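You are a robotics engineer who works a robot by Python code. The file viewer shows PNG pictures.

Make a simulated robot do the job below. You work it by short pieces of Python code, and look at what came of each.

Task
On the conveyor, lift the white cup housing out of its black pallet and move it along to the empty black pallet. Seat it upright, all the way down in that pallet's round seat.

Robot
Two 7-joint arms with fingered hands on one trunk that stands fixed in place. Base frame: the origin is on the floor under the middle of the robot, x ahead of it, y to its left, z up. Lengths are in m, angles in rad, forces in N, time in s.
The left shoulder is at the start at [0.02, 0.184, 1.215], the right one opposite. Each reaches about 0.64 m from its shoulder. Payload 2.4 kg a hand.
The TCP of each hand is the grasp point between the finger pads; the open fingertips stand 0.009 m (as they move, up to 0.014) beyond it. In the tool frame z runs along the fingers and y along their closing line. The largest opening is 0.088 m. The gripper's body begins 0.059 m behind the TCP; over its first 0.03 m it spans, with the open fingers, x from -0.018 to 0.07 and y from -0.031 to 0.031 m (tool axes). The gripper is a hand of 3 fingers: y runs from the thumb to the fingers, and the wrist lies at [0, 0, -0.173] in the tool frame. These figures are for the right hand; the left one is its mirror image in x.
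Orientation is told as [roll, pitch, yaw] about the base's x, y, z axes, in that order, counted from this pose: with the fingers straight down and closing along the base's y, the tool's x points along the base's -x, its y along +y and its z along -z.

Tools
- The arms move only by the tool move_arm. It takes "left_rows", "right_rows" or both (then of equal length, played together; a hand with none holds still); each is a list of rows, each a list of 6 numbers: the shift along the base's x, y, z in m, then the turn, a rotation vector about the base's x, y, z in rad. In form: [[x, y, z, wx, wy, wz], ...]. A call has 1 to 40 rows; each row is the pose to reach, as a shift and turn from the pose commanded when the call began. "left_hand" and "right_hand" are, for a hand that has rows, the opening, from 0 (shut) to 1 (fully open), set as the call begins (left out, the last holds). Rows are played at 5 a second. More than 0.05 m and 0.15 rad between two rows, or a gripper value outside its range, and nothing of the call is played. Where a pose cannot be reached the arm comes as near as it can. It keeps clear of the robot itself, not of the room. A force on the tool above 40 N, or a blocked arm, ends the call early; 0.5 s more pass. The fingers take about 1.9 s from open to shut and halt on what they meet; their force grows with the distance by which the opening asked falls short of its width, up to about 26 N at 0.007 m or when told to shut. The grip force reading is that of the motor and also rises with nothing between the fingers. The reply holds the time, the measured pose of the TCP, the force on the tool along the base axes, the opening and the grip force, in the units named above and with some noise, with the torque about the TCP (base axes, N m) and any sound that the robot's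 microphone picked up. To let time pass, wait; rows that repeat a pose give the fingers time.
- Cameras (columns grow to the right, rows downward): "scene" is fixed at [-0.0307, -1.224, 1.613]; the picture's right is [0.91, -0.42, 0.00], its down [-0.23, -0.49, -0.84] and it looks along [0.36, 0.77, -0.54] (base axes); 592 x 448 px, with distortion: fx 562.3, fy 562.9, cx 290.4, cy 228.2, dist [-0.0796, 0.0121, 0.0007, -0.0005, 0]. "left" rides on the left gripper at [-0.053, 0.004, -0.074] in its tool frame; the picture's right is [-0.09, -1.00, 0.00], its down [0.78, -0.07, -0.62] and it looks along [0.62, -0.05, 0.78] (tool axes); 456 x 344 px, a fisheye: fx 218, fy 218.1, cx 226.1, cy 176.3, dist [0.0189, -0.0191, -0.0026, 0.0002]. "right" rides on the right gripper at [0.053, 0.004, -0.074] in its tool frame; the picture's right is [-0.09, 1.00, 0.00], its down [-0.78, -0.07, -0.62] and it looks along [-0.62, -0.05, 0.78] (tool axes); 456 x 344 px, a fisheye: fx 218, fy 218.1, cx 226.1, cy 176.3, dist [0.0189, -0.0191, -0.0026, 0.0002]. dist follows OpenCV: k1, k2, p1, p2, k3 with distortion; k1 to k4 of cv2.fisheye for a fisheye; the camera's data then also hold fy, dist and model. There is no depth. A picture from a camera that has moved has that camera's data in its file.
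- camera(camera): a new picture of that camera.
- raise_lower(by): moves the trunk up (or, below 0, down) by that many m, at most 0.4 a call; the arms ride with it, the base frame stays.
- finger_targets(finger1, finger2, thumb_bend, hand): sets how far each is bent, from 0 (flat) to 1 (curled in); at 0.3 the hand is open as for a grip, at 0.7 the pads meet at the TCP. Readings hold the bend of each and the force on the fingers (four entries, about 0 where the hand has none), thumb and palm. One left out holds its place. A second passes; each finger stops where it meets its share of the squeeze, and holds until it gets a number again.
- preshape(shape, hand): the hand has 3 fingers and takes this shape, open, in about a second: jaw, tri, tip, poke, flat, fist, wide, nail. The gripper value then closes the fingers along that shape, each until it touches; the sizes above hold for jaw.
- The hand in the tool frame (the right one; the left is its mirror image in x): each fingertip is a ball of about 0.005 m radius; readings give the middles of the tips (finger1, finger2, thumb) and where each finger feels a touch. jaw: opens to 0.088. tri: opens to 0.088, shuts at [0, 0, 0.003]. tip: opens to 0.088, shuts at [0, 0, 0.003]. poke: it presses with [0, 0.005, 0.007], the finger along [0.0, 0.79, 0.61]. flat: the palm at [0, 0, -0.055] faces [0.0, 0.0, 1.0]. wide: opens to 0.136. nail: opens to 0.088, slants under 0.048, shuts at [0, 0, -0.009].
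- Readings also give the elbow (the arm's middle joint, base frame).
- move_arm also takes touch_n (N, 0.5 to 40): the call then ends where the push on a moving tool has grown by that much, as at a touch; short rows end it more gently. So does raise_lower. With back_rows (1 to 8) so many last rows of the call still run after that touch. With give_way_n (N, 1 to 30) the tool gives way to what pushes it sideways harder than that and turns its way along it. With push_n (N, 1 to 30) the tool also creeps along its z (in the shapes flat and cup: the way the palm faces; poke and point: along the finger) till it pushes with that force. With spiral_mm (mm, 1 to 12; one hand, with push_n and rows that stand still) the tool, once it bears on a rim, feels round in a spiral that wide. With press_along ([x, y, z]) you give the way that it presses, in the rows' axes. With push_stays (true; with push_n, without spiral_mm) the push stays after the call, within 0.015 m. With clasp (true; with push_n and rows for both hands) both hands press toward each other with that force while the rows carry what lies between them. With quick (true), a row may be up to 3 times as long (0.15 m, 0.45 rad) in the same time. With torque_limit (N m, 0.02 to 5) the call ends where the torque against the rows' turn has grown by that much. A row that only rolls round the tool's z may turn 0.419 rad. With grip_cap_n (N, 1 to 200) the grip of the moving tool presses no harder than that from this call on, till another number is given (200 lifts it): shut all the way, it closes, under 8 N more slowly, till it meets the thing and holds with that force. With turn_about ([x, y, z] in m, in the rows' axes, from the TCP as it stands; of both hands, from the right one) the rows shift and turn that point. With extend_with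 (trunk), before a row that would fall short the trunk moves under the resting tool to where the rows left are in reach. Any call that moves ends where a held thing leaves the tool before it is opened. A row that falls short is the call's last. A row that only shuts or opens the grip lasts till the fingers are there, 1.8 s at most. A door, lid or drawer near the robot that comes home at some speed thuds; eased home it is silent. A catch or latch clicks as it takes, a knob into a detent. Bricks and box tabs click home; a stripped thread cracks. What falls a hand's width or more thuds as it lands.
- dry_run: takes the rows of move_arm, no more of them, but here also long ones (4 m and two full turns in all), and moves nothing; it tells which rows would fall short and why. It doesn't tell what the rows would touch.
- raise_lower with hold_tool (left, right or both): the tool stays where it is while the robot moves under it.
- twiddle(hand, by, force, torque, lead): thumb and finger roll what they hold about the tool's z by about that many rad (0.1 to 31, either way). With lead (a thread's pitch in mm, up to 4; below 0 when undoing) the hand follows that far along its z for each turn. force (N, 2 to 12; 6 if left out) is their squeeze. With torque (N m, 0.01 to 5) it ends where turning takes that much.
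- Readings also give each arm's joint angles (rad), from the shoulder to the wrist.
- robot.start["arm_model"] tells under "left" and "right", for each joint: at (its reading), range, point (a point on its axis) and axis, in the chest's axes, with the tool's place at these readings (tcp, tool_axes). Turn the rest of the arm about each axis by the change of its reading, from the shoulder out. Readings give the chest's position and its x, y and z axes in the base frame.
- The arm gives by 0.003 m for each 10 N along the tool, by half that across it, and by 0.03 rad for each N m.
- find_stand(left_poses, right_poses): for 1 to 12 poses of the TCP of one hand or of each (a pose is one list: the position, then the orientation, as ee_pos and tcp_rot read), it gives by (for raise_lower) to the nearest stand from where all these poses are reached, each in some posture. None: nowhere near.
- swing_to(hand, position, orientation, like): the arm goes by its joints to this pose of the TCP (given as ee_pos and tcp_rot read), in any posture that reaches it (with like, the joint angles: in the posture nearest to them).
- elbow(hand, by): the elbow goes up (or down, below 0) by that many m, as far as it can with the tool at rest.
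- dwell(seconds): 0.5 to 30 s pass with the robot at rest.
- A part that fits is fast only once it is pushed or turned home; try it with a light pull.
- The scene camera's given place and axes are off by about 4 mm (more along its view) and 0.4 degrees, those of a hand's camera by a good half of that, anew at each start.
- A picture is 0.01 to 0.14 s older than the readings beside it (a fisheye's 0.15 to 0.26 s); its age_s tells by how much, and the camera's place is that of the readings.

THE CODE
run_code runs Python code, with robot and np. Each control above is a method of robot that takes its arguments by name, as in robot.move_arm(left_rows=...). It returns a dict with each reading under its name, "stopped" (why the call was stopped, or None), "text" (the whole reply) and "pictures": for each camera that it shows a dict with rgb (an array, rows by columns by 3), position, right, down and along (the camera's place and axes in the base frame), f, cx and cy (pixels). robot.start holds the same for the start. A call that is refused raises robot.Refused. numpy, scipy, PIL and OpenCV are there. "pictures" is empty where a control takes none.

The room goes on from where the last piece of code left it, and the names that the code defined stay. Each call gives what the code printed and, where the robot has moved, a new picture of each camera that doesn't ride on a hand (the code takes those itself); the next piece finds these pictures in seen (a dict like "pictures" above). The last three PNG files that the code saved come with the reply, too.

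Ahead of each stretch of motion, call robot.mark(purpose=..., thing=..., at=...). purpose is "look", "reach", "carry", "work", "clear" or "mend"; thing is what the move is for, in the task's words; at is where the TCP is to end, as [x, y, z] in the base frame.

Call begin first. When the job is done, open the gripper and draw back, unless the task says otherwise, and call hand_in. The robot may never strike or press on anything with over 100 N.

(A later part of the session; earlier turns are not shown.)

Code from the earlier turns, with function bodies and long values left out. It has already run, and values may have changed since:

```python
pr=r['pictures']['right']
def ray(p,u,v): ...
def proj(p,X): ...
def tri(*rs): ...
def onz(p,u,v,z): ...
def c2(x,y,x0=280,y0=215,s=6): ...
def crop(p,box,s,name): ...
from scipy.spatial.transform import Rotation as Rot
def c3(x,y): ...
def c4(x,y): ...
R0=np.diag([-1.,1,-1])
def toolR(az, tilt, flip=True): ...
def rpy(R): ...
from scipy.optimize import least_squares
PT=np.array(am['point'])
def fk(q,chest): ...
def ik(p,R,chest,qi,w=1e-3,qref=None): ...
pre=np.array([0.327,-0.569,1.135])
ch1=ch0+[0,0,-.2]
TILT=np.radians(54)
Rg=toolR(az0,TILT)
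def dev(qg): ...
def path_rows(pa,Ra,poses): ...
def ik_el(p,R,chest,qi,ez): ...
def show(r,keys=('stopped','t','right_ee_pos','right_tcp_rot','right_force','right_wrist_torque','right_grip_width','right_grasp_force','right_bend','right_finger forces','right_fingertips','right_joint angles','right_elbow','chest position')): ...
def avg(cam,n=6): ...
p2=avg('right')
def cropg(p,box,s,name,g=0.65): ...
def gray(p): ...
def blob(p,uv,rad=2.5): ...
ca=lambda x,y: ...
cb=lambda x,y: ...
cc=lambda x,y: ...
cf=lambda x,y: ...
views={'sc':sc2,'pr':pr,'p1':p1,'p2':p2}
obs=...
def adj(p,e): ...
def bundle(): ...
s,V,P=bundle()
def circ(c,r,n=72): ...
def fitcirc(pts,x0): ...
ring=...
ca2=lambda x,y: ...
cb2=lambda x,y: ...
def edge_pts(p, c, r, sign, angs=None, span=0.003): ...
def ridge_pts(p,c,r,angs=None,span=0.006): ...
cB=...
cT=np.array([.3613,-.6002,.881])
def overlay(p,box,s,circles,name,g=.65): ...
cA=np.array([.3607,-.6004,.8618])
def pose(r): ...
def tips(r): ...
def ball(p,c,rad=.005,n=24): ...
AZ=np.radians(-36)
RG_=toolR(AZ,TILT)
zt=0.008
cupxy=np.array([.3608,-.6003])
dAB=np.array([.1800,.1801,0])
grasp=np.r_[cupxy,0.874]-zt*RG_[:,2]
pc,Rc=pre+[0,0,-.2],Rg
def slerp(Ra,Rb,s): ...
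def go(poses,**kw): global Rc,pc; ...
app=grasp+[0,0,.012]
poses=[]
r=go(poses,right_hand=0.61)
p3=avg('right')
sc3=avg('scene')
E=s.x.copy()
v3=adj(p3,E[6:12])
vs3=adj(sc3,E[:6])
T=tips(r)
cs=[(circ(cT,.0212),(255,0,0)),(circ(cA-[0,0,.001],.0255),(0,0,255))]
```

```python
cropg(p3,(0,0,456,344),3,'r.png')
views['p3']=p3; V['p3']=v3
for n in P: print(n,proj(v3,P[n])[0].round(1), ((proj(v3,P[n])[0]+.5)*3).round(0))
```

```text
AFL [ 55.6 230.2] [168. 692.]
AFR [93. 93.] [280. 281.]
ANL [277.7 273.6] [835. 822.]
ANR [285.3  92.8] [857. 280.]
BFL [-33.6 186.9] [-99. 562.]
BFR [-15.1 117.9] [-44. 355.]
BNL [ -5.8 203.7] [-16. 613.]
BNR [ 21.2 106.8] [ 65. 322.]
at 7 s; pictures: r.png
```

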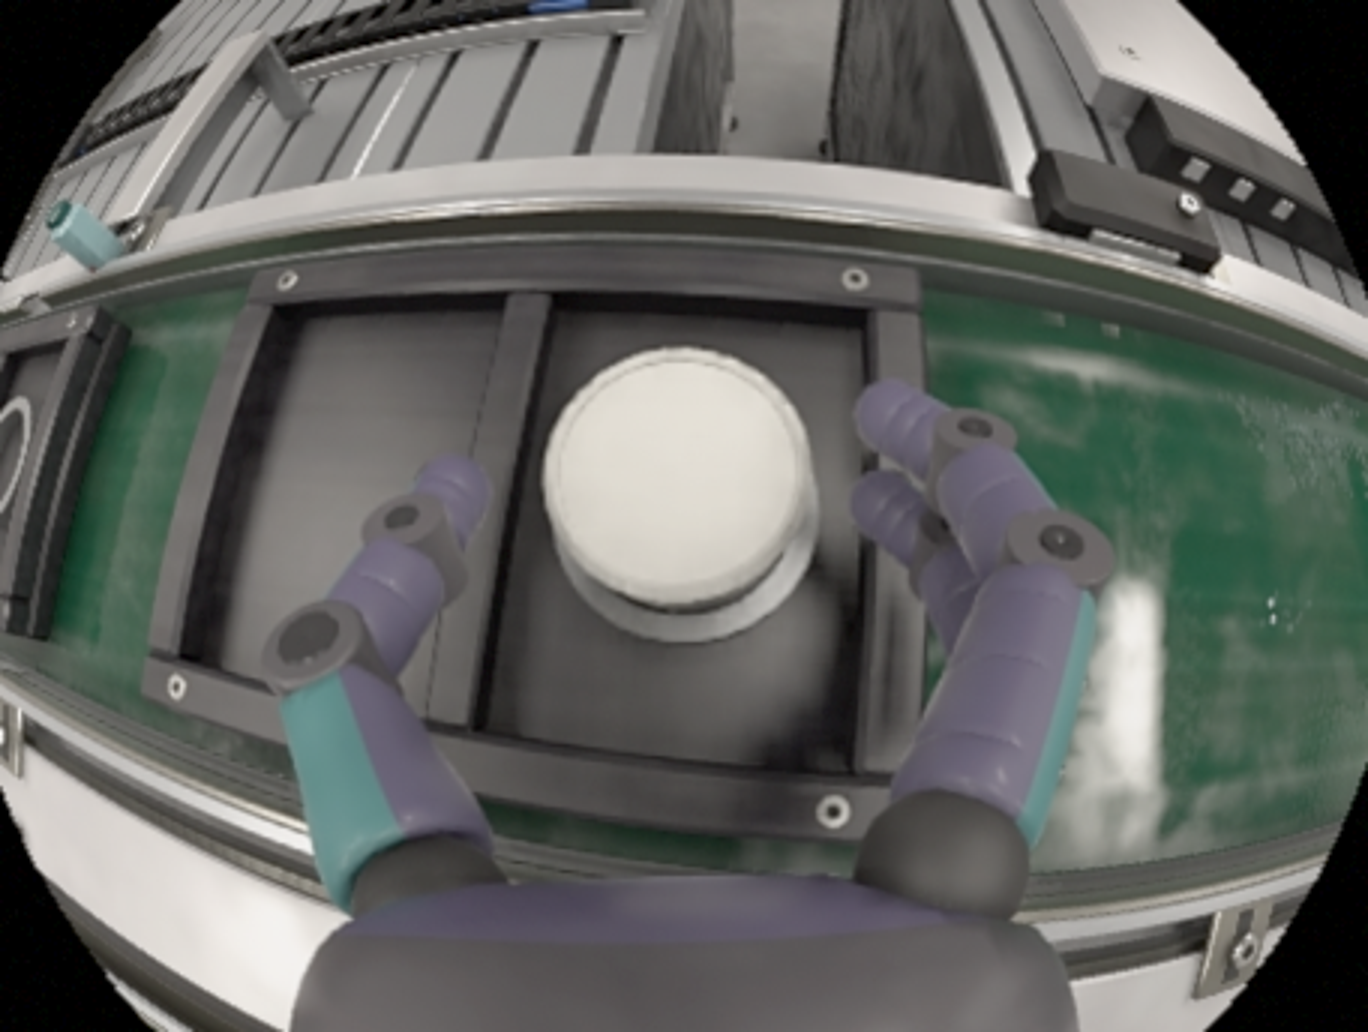

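```python
obs+= [('p3','AFL',blob(p3,cf(177,686),5)),('p3','AFR',blob(p3,cf(287,279),5)),('p3','ANL',blob(p3,cf(833,811),7)),('p3','ANR',blob(p3,cf(854,279),6)),('p3','BNR',cf(71,323))]
print(obs[-5:])
def bundle(sp=.0004,sr=.002):
    names=sorted({o[1] for o in obs}); hv=[k for k in views if k!='sc']; nv=len(hv)
    X0=[tri(*[ray(views[v],*uv) for v,n2,uv in obs if n2==n])[0] for n in names]
    def mk(x):
        V={'sc':adj(views['sc'],x[:6])}
        for i,k in enumerate(hv): V[k]=adj(views[k],x[6:12]+x[12+6*i:18+6*i])
        return V,dict(zip(names,x[12+6*nv:].reshape(-1,3)))
    def f(x):
        V,P=mk(x)
        r=[(proj(V[v],P[n])[0]-uv)/(0.2 if v=='sc' else 0.35) for v,n,uv in obs]
        zs=np.array([P[n][2] for n in names if n[0] in 'AB'])
        pv=x[12:12+6*nv].reshape(-1,6)/np.r_[[sp]*3,[sr]*3]
        return np.r_[np.ravel(r),x[:3]/[.003,.003,.006],x[3:6]/.005,x[6:9]/.0015,x[9:12]/.003,pv.ravel(),(zs-zs.mean())/.0002]
    s=least_squares(f,np.r_[np.zeros(12+6*nv),np.ravel(X0)],x_scale=1e-3)
    return (s,*mk(s.x))
s,V,P=bundle(); E=s.x[:12].copy()
print(E.round(4),np.abs(s.fun[:2*len(obs)]).max()); print(s.x[12:36].reshape(-1,6).round(4))
for n in P: print(n,P[n].round(4))
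cT=np.array([.3608,-.6003,.880])
pts=[(v,uv) for v in ('sc','p2','p1','p3') for uv in edge_pts(V[v],cT,.021,-1)]
x,res=fitcirc(pts,[*cT,.021]); print('top',x,res.std()); cT=x[:3]; rT=x[3]
ring+= [('p3',c2(*a,130,70,6)) for a in [(580,866),(862,590),(400,800),(780,785)]]
x,res=fitcirc(ring,[.36,-.6,.86,.025]); print('ringA',x,res); cA=x[:3]
for nm,r_,sg in (('outer',.0255,-1),('inner',.0205,1)):
    pts=[(v,uv) for v in ('sc','p2') for uv in edge_pts(V[v],np.array([.5412,-.4193,.858]),r_,sg)]
    x,res=fitcirc(pts,[*cB,r_]); print(nm,x,res.std())
print('end bar',tri(ray(V['p2'],*ca(1040,940)),ray(V['sc'],*cb(122,768)),ray(V['p1'],*cc(1033,690))))
overlay(V['p3'],(130,70,330,230),6,[(circ(cT,rT),(255,0,0)),(circ(cA,.0252),(0,0,255))]+[(ball(V['p3'],t,.0055),(0,255,0)) for t in T],'a.png')
overlay(dict(V['sc'],rgb=sc3['rgb']),(300,320,375,395),14,[(ball(V['sc'],t,.0055),(0,255,0)) for t in T],'b.png',g=.5)
```

```text
[('p3', 'AFL', (np.float64(58.61857644430258), np.float64(228.5305883604639))), ('p3', 'AFR', (np.float64(95.58932902182701), np.float64(93.20711398544866))), ('p3', 'ANL', (np.float64(278.24854460878527), np.float64(270.50218656861927))), ('p3', 'ANR', (np.float64(284.6293449988177), np.float64(92.77382359895957))), ('p3', 'BNR', (23.333333333333332, 107.33333333333333))]
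[-0.0001  0.0007 -0.0108  0.0021  0.0004 -0.0056  0.0009  0.0001  0.0004
 -0.0014  0.0029 -0.0003] 1.3017887394098744
[[ 0.0001  0.     -0.0001 -0.0006  0.0002 -0.0003]
 [ 0.0001  0.0001  0.0002 -0.001   0.0013 -0.001 ]
 [-0.0001 -0.0003  0.0006  0.0006  0.0013  0.0002]
 [ 0.      0.0002 -0.0007  0.0003 -0.0016  0.001 ]]
AFL [ 0.402  -0.4872  0.862 ]
AFR [ 0.4757 -0.5614  0.862 ]
ANL [ 0.3019 -0.5868  0.862 ]
ANR [ 0.3762 -0.6608  0.862 ]
BFL [ 0.5819 -0.3056  0.862 ]
BFR [ 0.6557 -0.3806  0.862 ]
BNL [ 0.4825 -0.4057  0.862 ]
BNR [ 0.5573 -0.4789  0.8619]
top [ 0.3614 -0.6017  0.8789  0.0214] 0.4390275863679895
ringA [ 0.3613 -0.6018  0.8593  0.0257] [-0.6 -0.   0.8  0.1  0.3 -0.2  0.3 -0.5  0.1  0.6 -0.   0.4 -0.2 -0.5
  0.3 -0.6]
outer [ 0.542  -0.4204  0.8584  0.0254] 0.34940149444584184
inner [ 0.5422 -0.4204  0.8581  0.0201] 0.3022931901970439
end bar (array([ 0.29753944, -0.60194419,  0.8594983 ]), [0.0006, 0.0005, 0.0008])
at 7 s; pictures: a.png, b.png
```

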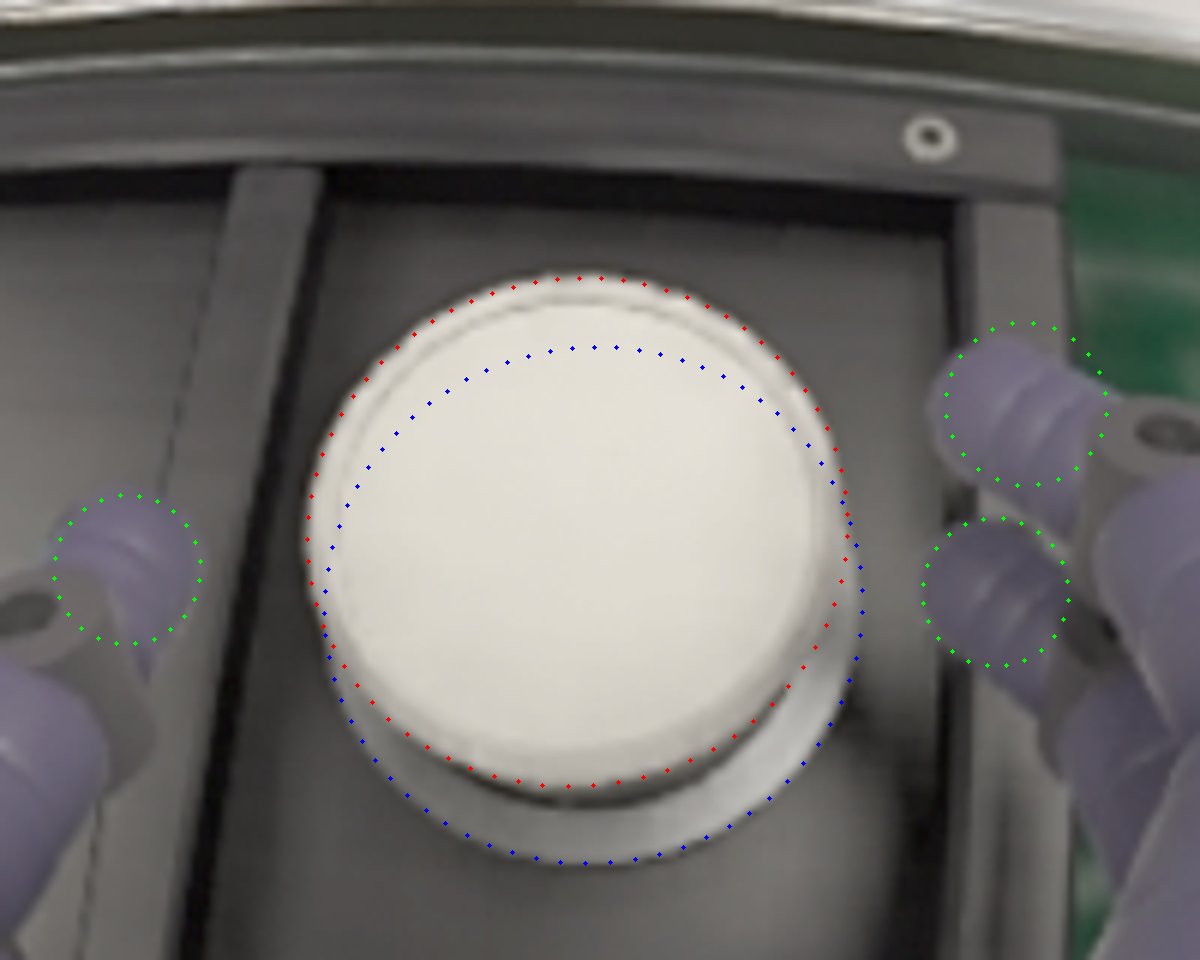

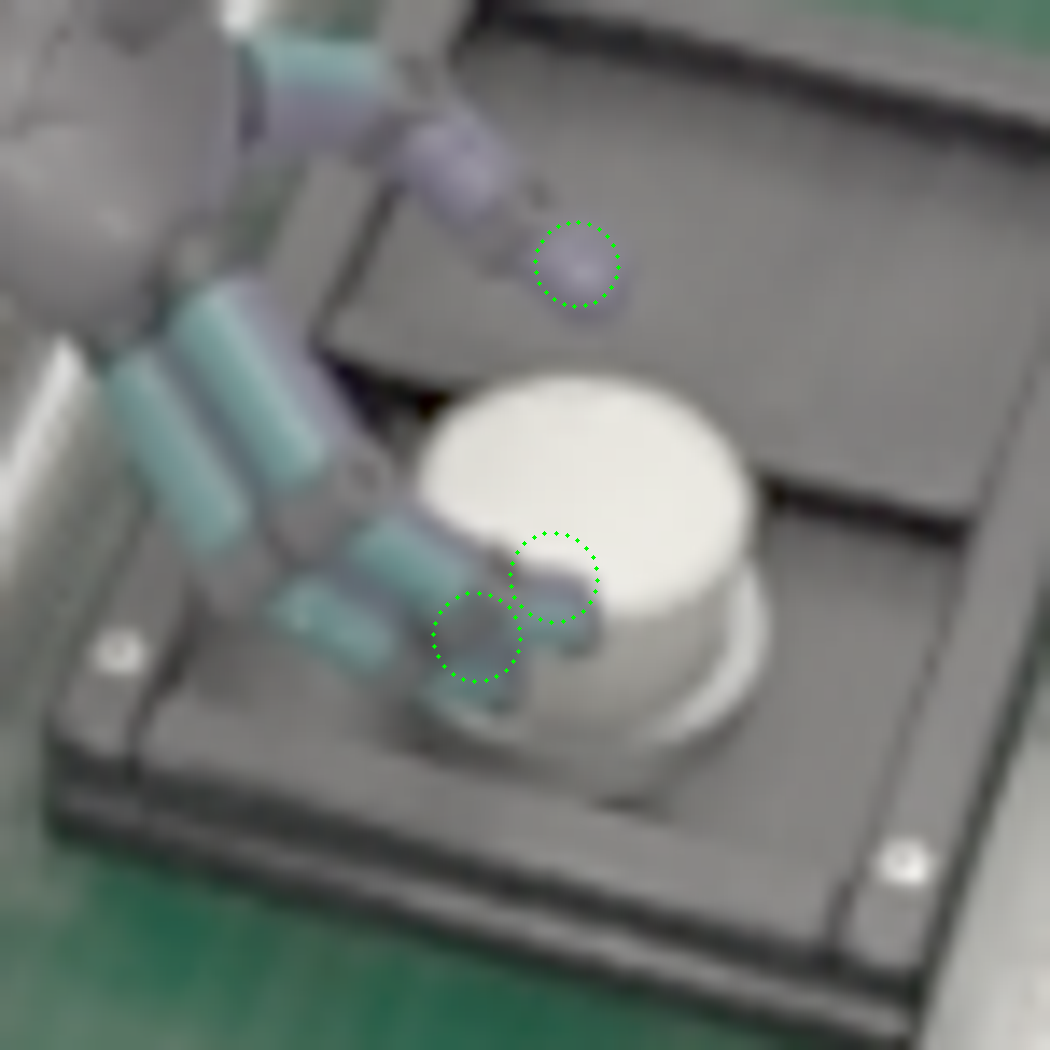

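```python
tool_open=np.array([[.008,.049,.003],[-.008,.049,.003],[0,-.05,.003]]); tool_61=np.array([[.008,.0318,.003],[-.008,.0318,.003],[0,-.0328,.003]])
# tool pose of each hand view from the given camera pose and the given mount
Mc=np.array([[-0.09,1,0],[-0.78,-0.07,-0.62],[-0.62,-0.05,0.78]]).T
pa,Ra=pose(r); Mc=Ra.T@np.stack([p3['right'],p3['down'],p3['along']],1); tc=Ra.T@(p3['position']-pa); print(Mc.round(3),tc.round(4))
pa0,Ra0=pose(robot.start); Mc0=Ra0.T@np.stack([pr['right'],pr['down'],pr['along']],1); tc0=Ra0.T@(pr['position']-pa0); print(Mc0.round(3),tc0.round(4))
Mc=(Mc+Mc0)/2; tc=(tc+tc0)/2
def toolpose(p):
    R=np.stack([p['right'],p['down'],p['along']],1)@Mc.T; return p['position']-R@tc,R
h3=lambda x,y:c2(x,y,130,70,6); h2=lambda x,y:c2(x,y,90,110,5); s3=lambda x,y:c2(x,y,300,320,14); s2=lambda x,y:c2(x,y,275,285,14)
fobs=[('p3','h',tool_61[0],h3(1007,413)),('p3','h',tool_61[1],h3(991,591)),('p3','h',tool_61[2],h3(127,568)),
('p2','h',tool_open[2],h2(153,282)),('p2','h',tool_open[0],h2(1223,132)),
('p3','s',tool_61[2],s3(584,275)),('p3','s',tool_61[0],s3(562,611)),('p3','s',tool_61[1],s3(482,672)),
('p2','s',tool_open[2],s2(738,372)),('p2','s',tool_open[0],s2(543,858)),('p2','s',tool_open[1],s2(466,920))]
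def bundle(sp=.0004,sr=.002):
    names=sorted({o[1] for o in obs}); hv=[k for k in views if k!='sc']; nv=len(hv)
    X0=[tri(*[ray(views[v],*uv) for v,n2,uv in obs if n2==n])[0] for n in names]
    def mk(x):
        V={'sc':adj(views['sc'],x[:6])}; TP={}
        for i,k in enumerate(hv):
            b=adj(views[k],x[12+6*i:18+6*i]); TP[k]=toolpose(b); V[k]=adj(b,x[6:12])
        return V,dict(zip(names,x[12+6*nv:].reshape(-1,3))),TP
    def f(x):
        V,P,TP=mk(x)
        r=[(proj(V[v],P[n])[0]-uv)/(0.2 if v=='sc' else 0.35) for v,n,uv in obs]
        r+=[(proj(V[v if k=='h' else 'sc'],TP[v][0]+TP[v][1]@t)[0]-uv)/(1.0 if k=='h' else 0.4) for v,k,t,uv in fobs]
        zs=np.array([P[n][2] for n in names if n[0] in 'AB'])
        pv=x[12:12+6*nv].reshape(-1,6)/np.r_[[sp]*3,[sr]*3]
        return np.r_[np.ravel(r),x[:3]/[.003,.003,.006],x[3:6]/.005,x[6:9]/[.002,.002,.003],x[9:12]/.003,pv.ravel(),(zs-zs.mean())/.0002]
    s=least_squares(f,np.r_[np.zeros(12+6*nv),np.ravel(X0)],x_scale=1e-3)
    return (s,*mk(s.x))
s,V,P,TP=bundle(); E=s.x[:12].copy()
print(E.round(4),np.abs(s.fun[:2*len(obs)]).max(),s.fun[2*len(obs):2*len(obs)+2*len(fobs)].round(1)); print(s.x[12:36].reshape(-1,6).round(4))
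for n in P: print(n,P[n].round(4))
pts=[(v,uv) for v in ('sc','p2','p1','p3') for uv in edge_pts(V[v],cT+[0,0,.002],.021,-1)]
x,res=fitcirc(pts,[*cT,.021]); print('top',x,res.std()); cT=x[:3]; rT=x[3]
x,res=fitcirc(ring,[.36,-.6,.86,.025]); print('ringA',x,res); cA=x[:3]
for nm,r_,sg in (('outer',.0255,-1),('inner',.0205,1)):
    pts=[(v,uv) for v in ('sc','p2') for uv in edge_pts(V[v],np.array([.5412,-.4193,.860]),r_,sg)]
    x,res=fitcirc(pts,[*cB,r_]); print(nm,x,res.std())
print('end bar',tri(ray(V['p2'],*ca(1040,940)),ray(V['sc'],*cb(122,768)),ray(V['p1'],*cc(1033,690))))
print('tool now',TP['p3'][0].round(4),pc.round(4))
```

```text
[[-0.083 -0.78  -0.62 ]
 [ 0.997 -0.065 -0.052]
 [ 0.    -0.622  0.783]] [ 0.0506  0.004  -0.0723]
[[-0.084 -0.78  -0.62 ]
 [ 0.997 -0.066 -0.052]
 [-0.    -0.622  0.783]] [ 0.0541  0.0049 -0.0739]
[-0.003  -0.0019 -0.0058  0.0016  0.0015 -0.0048  0.0007  0.0016 -0.0019
 -0.0015  0.0028  0.0007] 1.5420706012852343 [-0.  -0.8 -0.9 -0.   1.4 -0.6 -0.1  0.6 -0.4  0.5  0.7  1.4  0.6 -1.
  0.7 -0.8 -0.8  1.4 -1.7 -0.9 -1.4 -1.6]
[[ 0.0001 -0.0001  0.      0.0005  0.001   0.0001]
 [ 0.0001  0.0001  0.0004 -0.0014  0.0019 -0.0011]
 [ 0.     -0.0006  0.0008  0.0003  0.0002 -0.0003]
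 [-0.0001  0.0003 -0.0011  0.0004 -0.0031  0.0011]]
AFL [ 0.4001 -0.486   0.8652]
AFR [ 0.4733 -0.5598  0.8652]
ANL [ 0.3007 -0.585   0.8653]
ANR [ 0.3743 -0.6584  0.8652]
BFL [ 0.5792 -0.3055  0.8652]
BFR [ 0.6526 -0.3801  0.8652]
BNL [ 0.4802 -0.4051  0.8652]
BNR [ 0.5545 -0.4779  0.8651]
top [ 0.3598 -0.5999  0.8819  0.0212] 0.6013666028678148
ringA [ 0.3595 -0.5998  0.8627  0.0255] [-0.5 -0.   0.6 -0.1  0.1 -0.1  0.3 -0.5  0.1  0.7  0.   0.5 -0.2 -0.5
  0.3 -0.6]
outer [ 0.5393 -0.4198  0.8616  0.0253] 0.3459978412834963
inner [ 0.5395 -0.4198  0.8613  0.02  ] 0.30317252554760565
end bar (array([ 0.29618053, -0.59995504,  0.86291159]), [0.0005, 0.0003, 0.0007])
tool now [ 0.3549 -0.596   0.8898] [ 0.3556 -0.5965  0.8907]
at 7 s; pictures: none, as the robot has not moved
```

```python
c=robot.camera(camera='right'); print(c.keys(),c['text']); print(c['pictures']['right']['position'],p3['position'])
r2=robot.dwell(seconds=0.5); show(r2)
pa,Ra=pose(r2); c=robot.camera(camera='right')['pictures']['right']; print(c['position'],Ra.T@(c['position']-pa))
```

```text
dict_keys(['stopped', 'text', 'taken', 'pictures']) taken
[ 0.3296 -0.5837  0.9742] [ 0.3296 -0.5837  0.9742]
stopped None
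t 7.6
right_ee_pos [0.355, -0.5971, 0.8906]
right_tcp_rot [-0.003, 0.941, 2.51]
right_force [-0.9, -0.3, 0.2]
right_wrist_torque [0.03, 0.01, 0.0]
right_grip_width 0.0539
right_grasp_force 0.1
right_bend [0.45, 0.45, 0.46]
right_finger forces [0.0, 0.0, 0.1, 0.0, 0.0, 0.0]
right_fingertips [[0.0084, 0.0317, 0.0027], [-0.0075, 0.0312, 0.0029], [-0.0002, -0.0326, 0.0031]]
right_joint angles [2.649, 1.023, -0.454, 1.29, 0.386, 0.019, 0.574]
right_elbow [0.0954, -0.3971, 1.1085]
chest position [0.001, -0.001, 1.017]
[ 0.3295 -0.5836  0.9741] [ 0.05066401  0.00394352 -0.07226588]
at 8 s; pictures: scene
```

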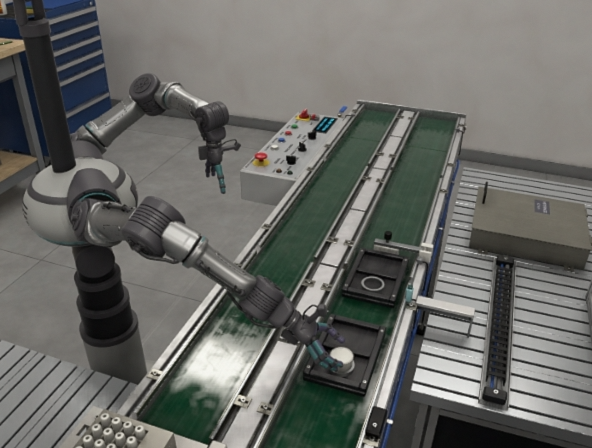

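```python
reads={'pr':(robot.start['right_ee_pos'],robot.start['right_tcp_rot']),'p1':([0.3277,-0.5687,1.1342],[-0.007,0.944,2.35]),'p2':([0.3267,-0.5698,0.9343],[-0.006,0.945,2.353]),'p3':(r2['right_ee_pos'],r2['right_tcp_rot'])}
for k,(a,b) in reads.items():
    R=Rot.from_euler('xyz',b).as_matrix()@R0
    print(k,(views[k]['position']-(np.array(a)+R@[.053,.004,-.074])).round(4),Rot.from_matrix(toolpose(views[k])[1]@R.T).as_rotvec().round(4))
views_cam=dict(views); tc_old=tc.copy()
def summarize():
    pts=[(v,uv) for v in ('sc','p2','p1','p3') for uv in edge_pts(V[v],np.array([.36,-.6,P['ANL'][2]+.0167]),.021,-1)]
    x,res=fitcirc(pts,[*cT,.021]); xa,_=fitcirc(ring,[.36,-.6,.86,.025])
    print('cost',s.cost.round(1),'E',s.x[:12].round(4)); print('top',x,'ring',xa,'tool',TP['p3'][0].round(4),'top-tool',(x[:3]-TP['p3'][0]).round(4),'ring-tool',(xa[:3]-TP['p3'][0]).round(4))
    print('AB',np.mean([P['B'+n]-P['A'+n] for n in ('NL','NR')],0).round(4))
    print(s.x[12:36].reshape(-1,6).round(4))
tc=np.array([.053,.004,-.074])
s,V,P,TP=bundle(); summarize()
for k,(a,b) in reads.items():
    R=Rot.from_euler('xyz',b).as_matrix()@R0; q=dict(views[k]); q['position']=np.array(a)+R@tc; q['right'],q['down'],q['along']=(R@Mc).T; views[k]=q
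s,V,P,TP=bundle(); summarize()
```

```text
pr [-0.0011  0.0009 -0.0001] [ 0.0001 -0.     -0.0006]
p1 [-0.0015  0.001   0.0008] [-0.0003  0.0011 -0.001 ]
p2 [-0.0016  0.0016 -0.0006] [ 0.0014  0.0001 -0.0015]
p3 [ 0.0002 -0.0001 -0.0028] [-0.0004  0.0002  0.0004]
cost 31.7 E [-0.0031 -0.0012 -0.0067  0.0013  0.0018 -0.0049  0.0012  0.0015 -0.0009
 -0.0012  0.0023  0.0009]
top [ 0.3597 -0.6003  0.881   0.0213] ring [ 0.3596 -0.6004  0.8615  0.0255] tool [ 0.355  -0.5965  0.8888] top-tool [ 0.0047 -0.0038 -0.0078] ring-tool [ 0.0046 -0.0039 -0.0273]
AB [ 0.1802  0.1804 -0.    ]
[[ 0.0001 -0.0001 -0.      0.0009  0.0002  0.0005]
 [ 0.0001  0.0001  0.0003 -0.0014  0.0019 -0.0011]
 [-0.     -0.0006  0.0008  0.0003  0.0002 -0.0004]
 [-0.0002  0.0003 -0.001   0.0003 -0.003   0.0011]]
cost 18.8 E [-0.0017 -0.0005 -0.0017  0.002   0.0016 -0.0057  0.0014  0.0013 -0.0004
 -0.0024  0.0012  0.0008]
top [ 0.3603 -0.6008  0.883   0.0212] ring [ 0.3603 -0.6009  0.8635  0.0253] tool [ 0.3556 -0.597   0.8908] top-tool [ 0.0047 -0.0038 -0.0078] ring-tool [ 0.0047 -0.0039 -0.0273]
AB [ 1.791e-01  1.795e-01 -1.000e-04]
[[-0.0001 -0.     -0.0001  0.0006 -0.0014  0.0002]
 [ 0.0003  0.0002  0.0001 -0.0018  0.0031 -0.0009]
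 [-0.0001 -0.     -0.     -0.001  -0.0007  0.0004]
 [-0.0003 -0.0003 -0.      0.0014 -0.0021  0.0004]]
at 8 s; pictures: none, as the robot has not moved
```

```python
E=s.x[:12].copy()
grasp=np.array([.3581,-.5992,.8774])
robot.mark(purpose="reach",thing="white cup housing",at=list(grasp))
a=pc.copy()
r=go([(np.r_[a[:2]+(grasp-a)[:2]*sx,a[2]+(grasp-a)[2]*sz],RG_) for sx,sz in ((.6,.3),(1,.6),(1,.85),(1,1))],touch_n=2.5); show(r); print(tips(r).round(4))
def handview(r,n=4):
    q=avg('right',n); pa,Ra=pose(r); q['position']=pa+Ra@tc; q['right'],q['down'],q['along']=(Ra@Mc).T; return q
p4=handview(r); v4=adj(p4,E[6:12]); sc4=avg('scene',4); vs4=adj(sc4,E[:6]); T=tips(r)
cT=np.array([.3601,-.6008,.883]); cA=np.array([.3601,-.6008,.8635])
cs=[(circ(cT,.0212),(255,0,0)),(circ(cA,.0253),(0,0,255))]
overlay(v4,(130,70,330,230),6,cs+[(ball(v4,t),(0,255,0)) for t in T],'a.png')
overlay(vs4,(300,320,375,395),14,[(ball(vs4,t),(0,255,0)) for t in T],'b.png')
```

```text
STOPPED stopped in row 4 (right hand): the force on the tool changed by as much as was asked; the commanded pose now lies on the row's line, as far along as the tool got
stopped stopped in row 4 (right hand): the force on the tool changed by as much as was asked; the commanded pose now lies on the row's line, as far along as the tool got
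t 9.2
right_ee_pos [0.3586, -0.5992, 0.8795]
right_tcp_rot [-0.001, 0.941, 2.512]
right_force [0.6, 0.3, 0.8]
right_wrist_torque [-0.01, 0.03, -0.02]
right_grip_width 0.0532
right_grasp_force 0.1
right_bend [0.45, 0.46, 0.46]
right_finger forces [0.1, 1.0, 0.0, 0.0, 0.0, 0.1]
right_fingertips [[0.0084, 0.0317, 0.0027], [-0.0079, 0.0304, 0.0031], [-0.0002, -0.0326, 0.0031]]
right_joint angles [2.583, 1.056, -0.389, 1.253, 0.377, 0.026, 0.565]
right_elbow [0.1005, -0.3995, 1.0973]
chest position [0.001, -0.0009, 1.017]
[[ 0.3457 -0.629   0.8847]
 [ 0.339  -0.6225  0.8713]
 [ 0.3797 -0.5742  0.8775]]
at 9 s; pictures: scene, a.png, b.png
```

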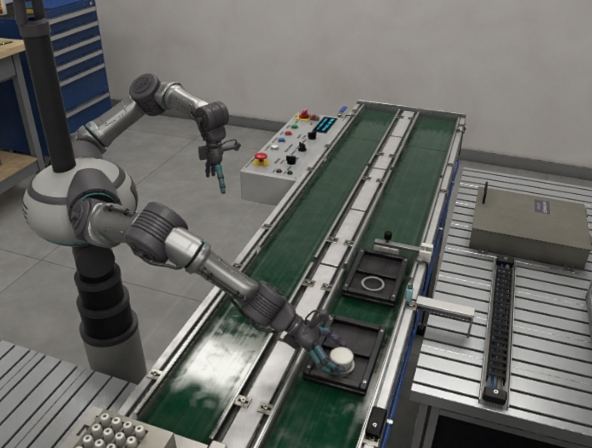

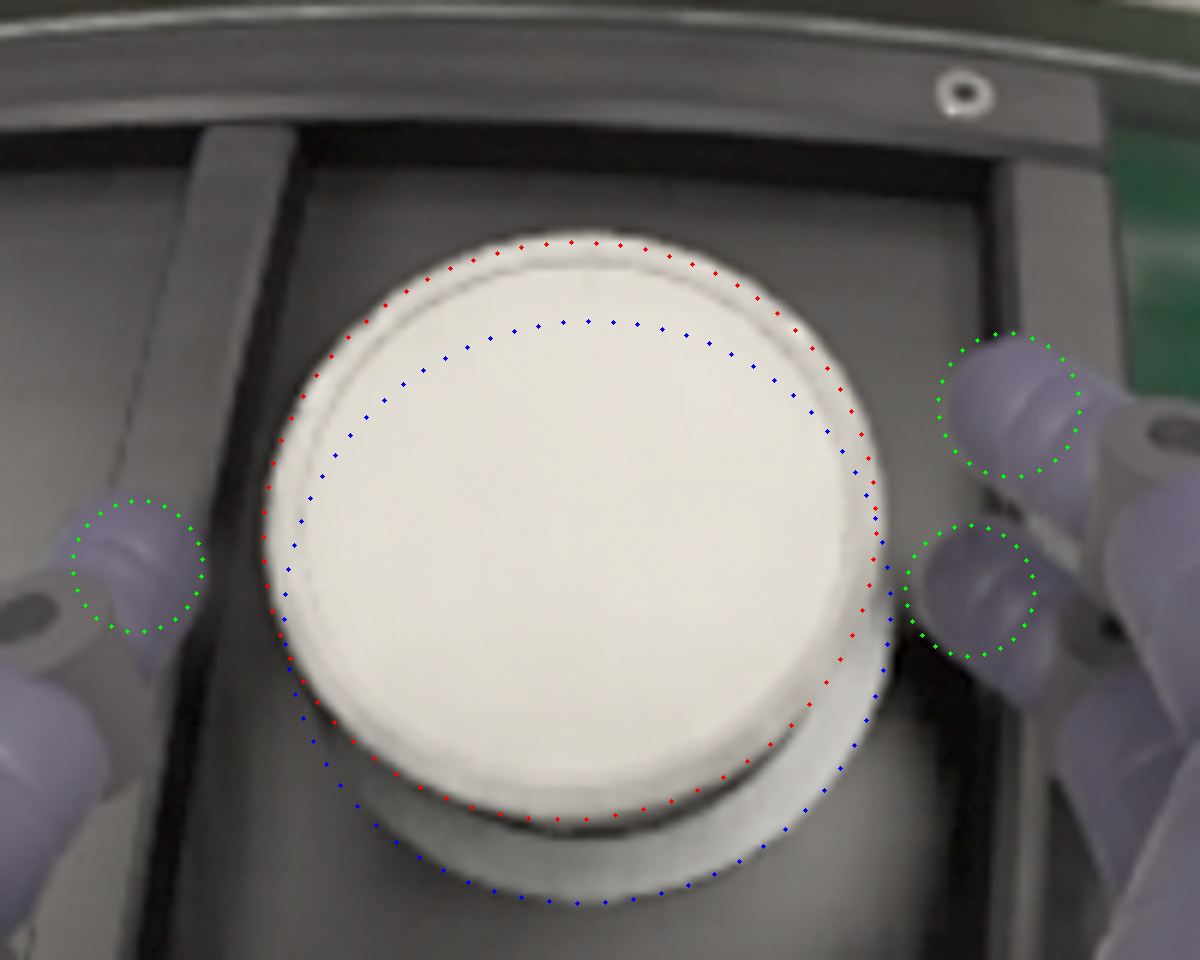

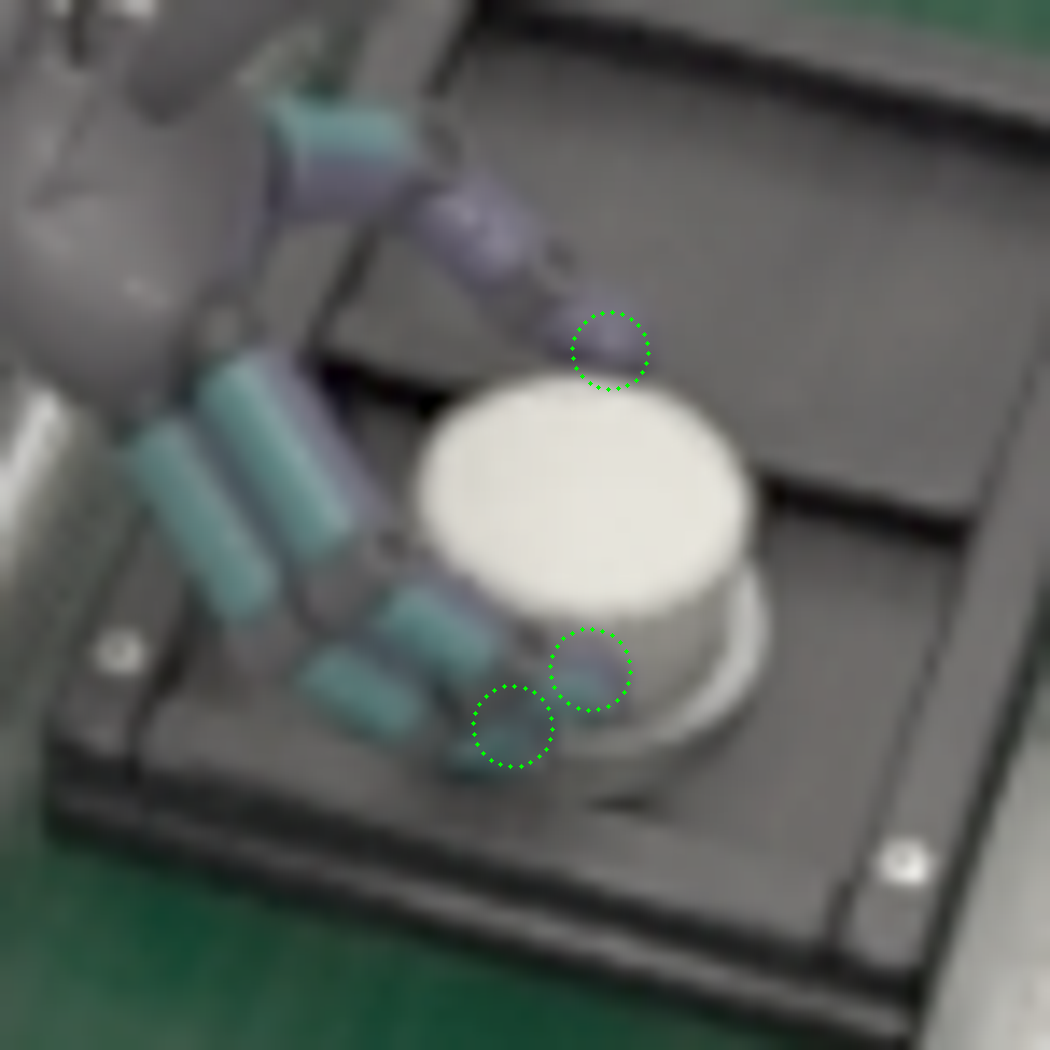

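```python
print(r['text'])
views['p4']=p4; V['p4']=v4
for n in P:
    if n[0]=='A': print(n,proj(v4,P[n])[0].round(1))
cropg(p4,(0,0,456,344),3,'r.png')
```

```text
t: 9.2
left_ee_pos: [0.3268, -0.0135, 0.9644]
left_tcp_rot: [0.0, 0.001, 0.0]
left_force: [0.3, 0.0, 0.5]
left_wrist_torque: [-0.02, 0.0, -0.02]
left_grip_width: 0.0877
left_grasp_force: 0.1
left_shape: jaw
left_bend: [0.3, 0.3, 0.3]
left_finger forces: [0.0, 0.0, 0.0, 0.1, 0.0, 0.0]
left_fingertips: [[-0.0085, 0.0498, 0.0026], [0.0083, 0.0491, 0.002], [-0.0008, -0.0512, 0.0036]]
left_joint angles: [2.152, 0.106, 1.286, 1.419, 2.176, 1.477, -0.372]
left_elbow: [0.228, 0.1846, 1.143]
right_ee_pos: [0.3586, -0.5992, 0.8795]
right_tcp_rot: [-0.001, 0.941, 2.512]
right_force: [0.6, 0.3, 0.8]
right_wrist_torque: [-0.01, 0.03, -0.02]
right_grip_width: 0.0532
right_grasp_force: 0.1
right_shape: jaw
right_bend: [0.45, 0.46, 0.46]
right_finger forces: [0.1, 1.0, 0.0, 0.0, 0.0, 0.1]
right_fingertips: [[0.0084, 0.0317, 0.0027], [-0.0079, 0.0304, 0.0031], [-0.0002, -0.0326, 0.0031]]
right_touch: [-, [-0.0112, 0.035, 0.007], -]
right_joint angles: [2.583, 1.056, -0.389, 1.253, 0.377, 0.026, 0.565]
right_elbow: [0.1005, -0.3995, 1.0973]
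right joints allow a turn about the tool's z of: [4.014, -6.283]
trunk travel left (down, up): [-0.231, 0.599]
chest position: [0.001, -0.0009, 1.017]
chest axes: [[1.0, 0.0, -0.0002], [0.0, 1.0, 0.0001], [0.0002, -0.0001, 1.0]]
stopped in row 4 (right hand): the force on the tool changed by as much as was asked; the commanded pose now lies on the row's line, as far along as the tool got
AFL [ 46.4 232.9]
AFR [86.3 88.7]
ANL [282.2 282. ]
ANR [288.8  86.3]
at 9 s; pictures: r.png
```

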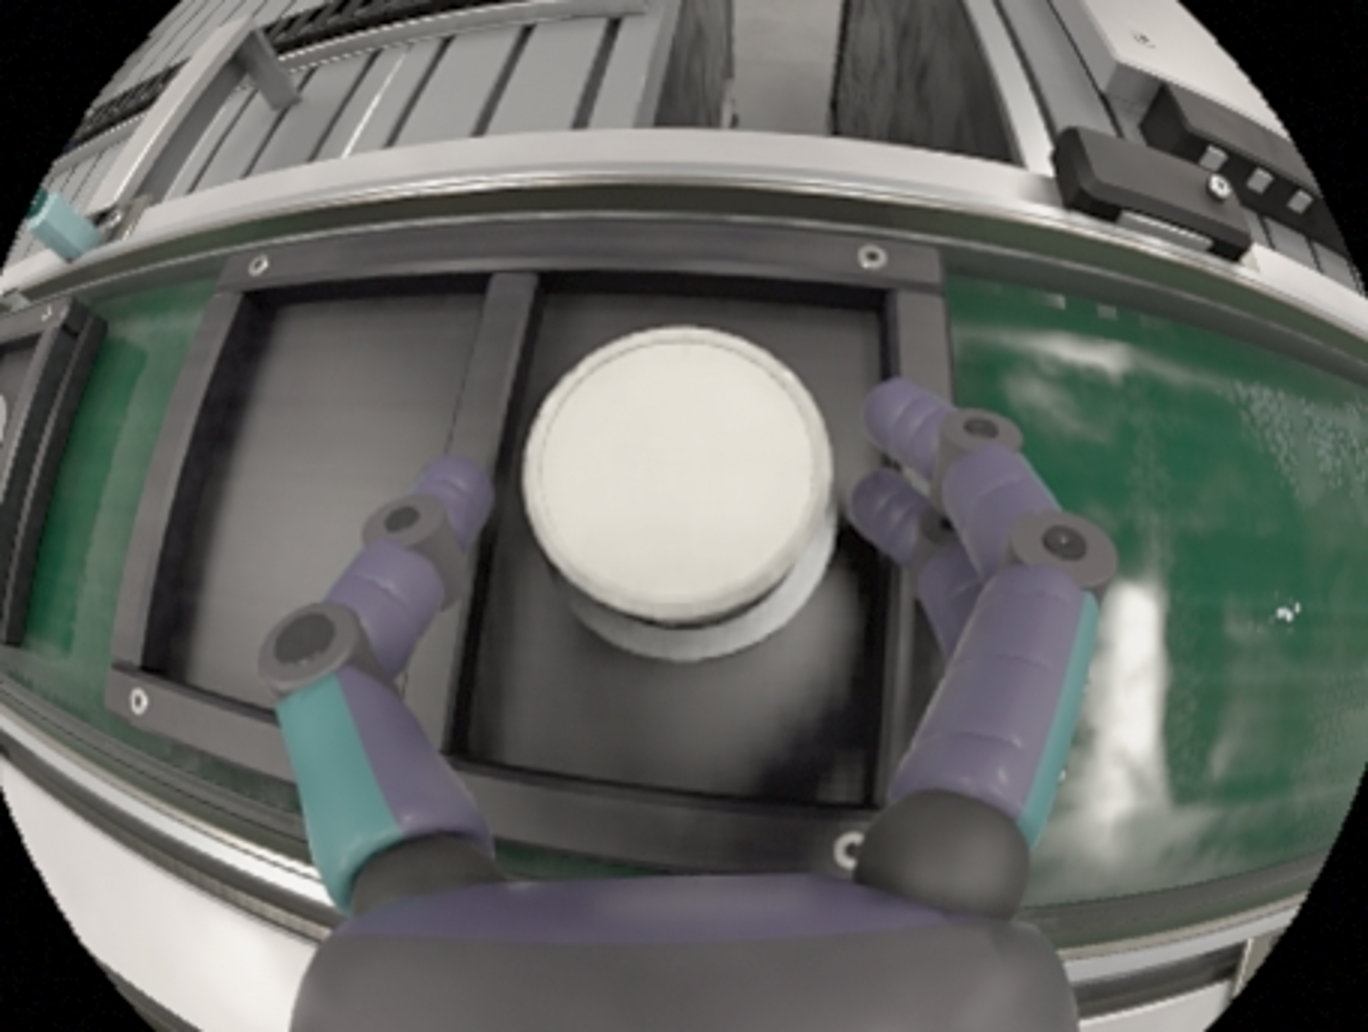

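```python
obs+=[('p4','AFL',blob(p4,cf(139,701),5)),('p4','AFR',blob(p4,cf(259,264),5)),('p4','ANR',blob(p4,cf(872,257),6.5))]
fobs+=[('p4','s',tool_61[2],s3(609,337)),('p4','s',tool_61[0],s3(585,682))]
s,V,P,TP=bundle(); print(s.cost,s.x[:12].round(4),s.x[12:42].reshape(-1,6).round(4)); E=s.x[:12].copy()
print({n:P[n].round(4) for n in P})
pts=[(v,uv) for v in ('sc','p2','p1','p3','p4') for uv in edge_pts(V[v],np.array([.36,-.6008,P['ANL'][2]+.0167]),.0212,-1)]
x,res=fitcirc(pts,[*cT,.021]); print('top',x,res.std(),'tool',TP['p4'][0].round(4)); cT=x[:3]; rT=x[3]
ring+=[('p4',c2(*a,130,70,6)) for a in [(585,903),(893,600),(430,860),(800,812)]]
x,res=fitcirc(ring,[.36,-.6,.86,.025]); print('ring',x,res.std()); cA=x[:3]
h4=h3
print('end bar inner top corner (far side)',tri(ray(V['p4'],*h4(1013,163)),ray(V['p3'],*h3(975,203)),ray(V['p2'],*ca(833,152)),ray(V['sc'],*cb(712,875))))
print('end bar outer top corner',tri(ray(V['p4'],*h4(1107,170)),ray(V['p3'],*h3(1060,208)),ray(V['p2'],*ca(917,150)),ray(V['sc'],*cb(690,930))))
# inner circle on the top face
inner=[('p4',h4(*a)) for a in [(305,520),(575,263),(846,530),(390,340),(770,335)]]+[('p3',h3(*a)) for a in [(337,520),(580,301),(818,530),(410,365),(750,365)]]+[('p2',ca(*a)) for a in [(315,450),(520,273),(728,440)]]
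print('inner',fitcirc(inner,[.36,-.6,.884,.0185]))
pw,Rw=pose(r); print('touch',(pw+Rw@[-0.0112,0.035,0.007]).round(4))
cropg(p4,(165,100,290,225),9,'a.png',g=1.6)
```

```text
24.850527522267473 [-0.0015 -0.0006 -0.0009  0.0018  0.0015 -0.0059  0.0014  0.0013 -0.0002
 -0.0024  0.0011  0.0008] [[-0.0001 -0.     -0.0001  0.0004 -0.0019  0.0001]
 [ 0.0003  0.0002  0.0001 -0.0018  0.0033 -0.001 ]
 [ 0.     -0.     -0.0002 -0.0007 -0.0006  0.0003]
 [-0.0002 -0.0003 -0.0003  0.0015 -0.0021  0.0003]
 [-0.0003  0.0001  0.0004 -0.0004 -0.0004  0.0003]]
{'AFL': array([ 0.4004, -0.4876,  0.8664]), 'AFR': array([ 0.4732, -0.5611,  0.8664]), 'ANL': array([ 0.3017, -0.5863,  0.8664]), 'ANR': array([ 0.3748, -0.6592,  0.8664]), 'BFL': array([ 0.5784, -0.3084,  0.8664]), 'BFR': array([ 0.6514, -0.3823,  0.8664]), 'BNL': array([ 0.4802, -0.4071,  0.8663]), 'BNR': array([ 0.554 , -0.4796,  0.8663])}
top [ 0.3601 -0.601   0.8832  0.0212] 0.5767474394288774 tool [ 0.3588 -0.5989  0.8791]
ring [ 0.3603 -0.6009  0.8636  0.0253] 0.2863564212655271
end bar inner top corner (far side) (array([ 0.36630337, -0.65735788,  0.86575093]), [0.0003, 0.0002, 0.0004, 0.0007])
end bar outer top corner (array([ 0.35978164, -0.66448741,  0.86517496]), [0.0009, 0.0008, 0.0005, 0.002])
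inner (array([ 0.3602, -0.6012,  0.8831,  0.0186]), array([-0.1,  0. , -0.1, -0.2,  0. ,  0.2, -0.1,  0.1,  0.3, -0. , -0.1,
        0. , -0. ]))
touch [ 0.3373 -0.6269  0.8663]
at 9 s; pictures: a.png
```

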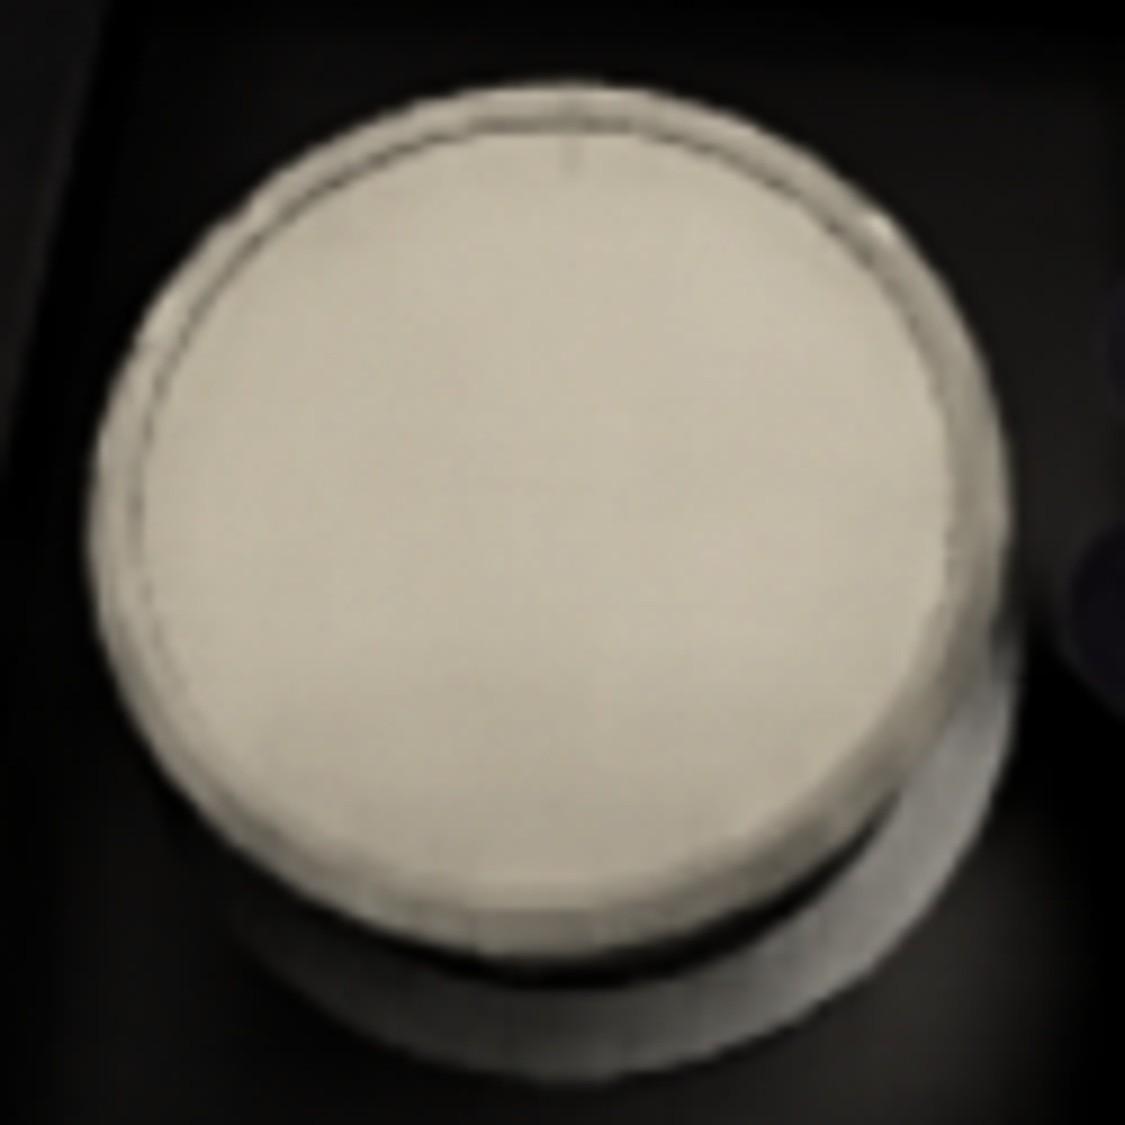

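```python
pc=np.array([.3581,-.5992,.8795]); Rc=RG_
grasp=np.array([.3579,-.5995,.8778])
robot.mark(purpose="reach",thing="white cup housing",at=list(grasp))
r=go([(pc+(grasp-pc)*.3,RG_),(grasp,RG_)],right_hand=0.535,touch_n=3); show(r); print(r.get('right_touch'))
if r['stopped'] is None and max(r['right_finger forces'])<1.5:
    r=go([(grasp,RG_)]*2,right_hand=0,grip_cap_n=12); show(r); print(r.get('right_touch')); print(tips(r).round(4))
p5=handview(r); v5=adj(p5,E[6:12]); sc5=avg('scene',4); vs5=adj(sc5,E[:6]); T=tips(r)
cs=[(circ(cT,.0212),(255,0,0)),(circ(cA,.0253),(0,0,255))]
overlay(v5,(130,70,330,230),6,cs,'a.png')
overlay(vs5,(300,320,375,395),14,[],'b.png')
```

```text
stopped None
t 10.8
right_ee_pos [0.3583, -0.6006, 0.8765]
right_tcp_rot [-0.003, 0.941, 2.51]
right_force [-0.4, 0.0, 0.0]
right_wrist_torque [0.04, 0.0, 0.01]
right_grip_width 0.0479
right_grasp_force 0.1
right_bend [0.48, 0.49, 0.48]
right_finger forces [0.0, 0.4, 0.0, 0.1, 0.0, 0.1]
right_fingertips [[0.0083, 0.0286, 0.0032], [-0.0089, 0.0292, 0.004], [-0.0003, -0.0297, 0.0028]]
right_joint angles [2.583, 1.065, -0.386, 1.25, 0.374, 0.028, 0.562]
right_elbow [0.0995, -0.3971, 1.0953]
chest position [0.0011, -0.001, 1.017]
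[None, [-0.0115, 0.0328, 0.0037], None]
stopped None
t 12.5
right_ee_pos [0.3581, -0.6007, 0.8765]
right_tcp_rot [-0.003, 0.941, 2.51]
right_force [0.2, 0.2, 0.4]
right_wrist_torque [0.0, 0.01, 0.01]
right_grip_width 0.0325
right_grasp_force 11.7
right_bend [0.55, 0.56, 0.55]
right_finger forces [5.4, 6.4, 0.0, 0.1, 11.9, 0.0]
right_fingertips [[0.0076, 0.0221, 0.0034], [-0.008, 0.0205, 0.0028], [-0.0003, -0.0219, 0.0016]]
right_joint angles [2.583, 1.065, -0.386, 1.25, 0.374, 0.028, 0.562]
right_elbow [0.0995, -0.3971, 1.0953]
chest position [0.001, -0.001, 1.017]
[[0.0075, 0.0182, 0.0018], [-0.0069, 0.0184, 0.0029], [0.0002, -0.0189, 0.0022]]
[[ 0.3509 -0.6228  0.8806]
 [ 0.3441 -0.6158  0.8683]
 [ 0.3719 -0.5836  0.8754]]
at 13 s; pictures: scene, a.png, b.png
```

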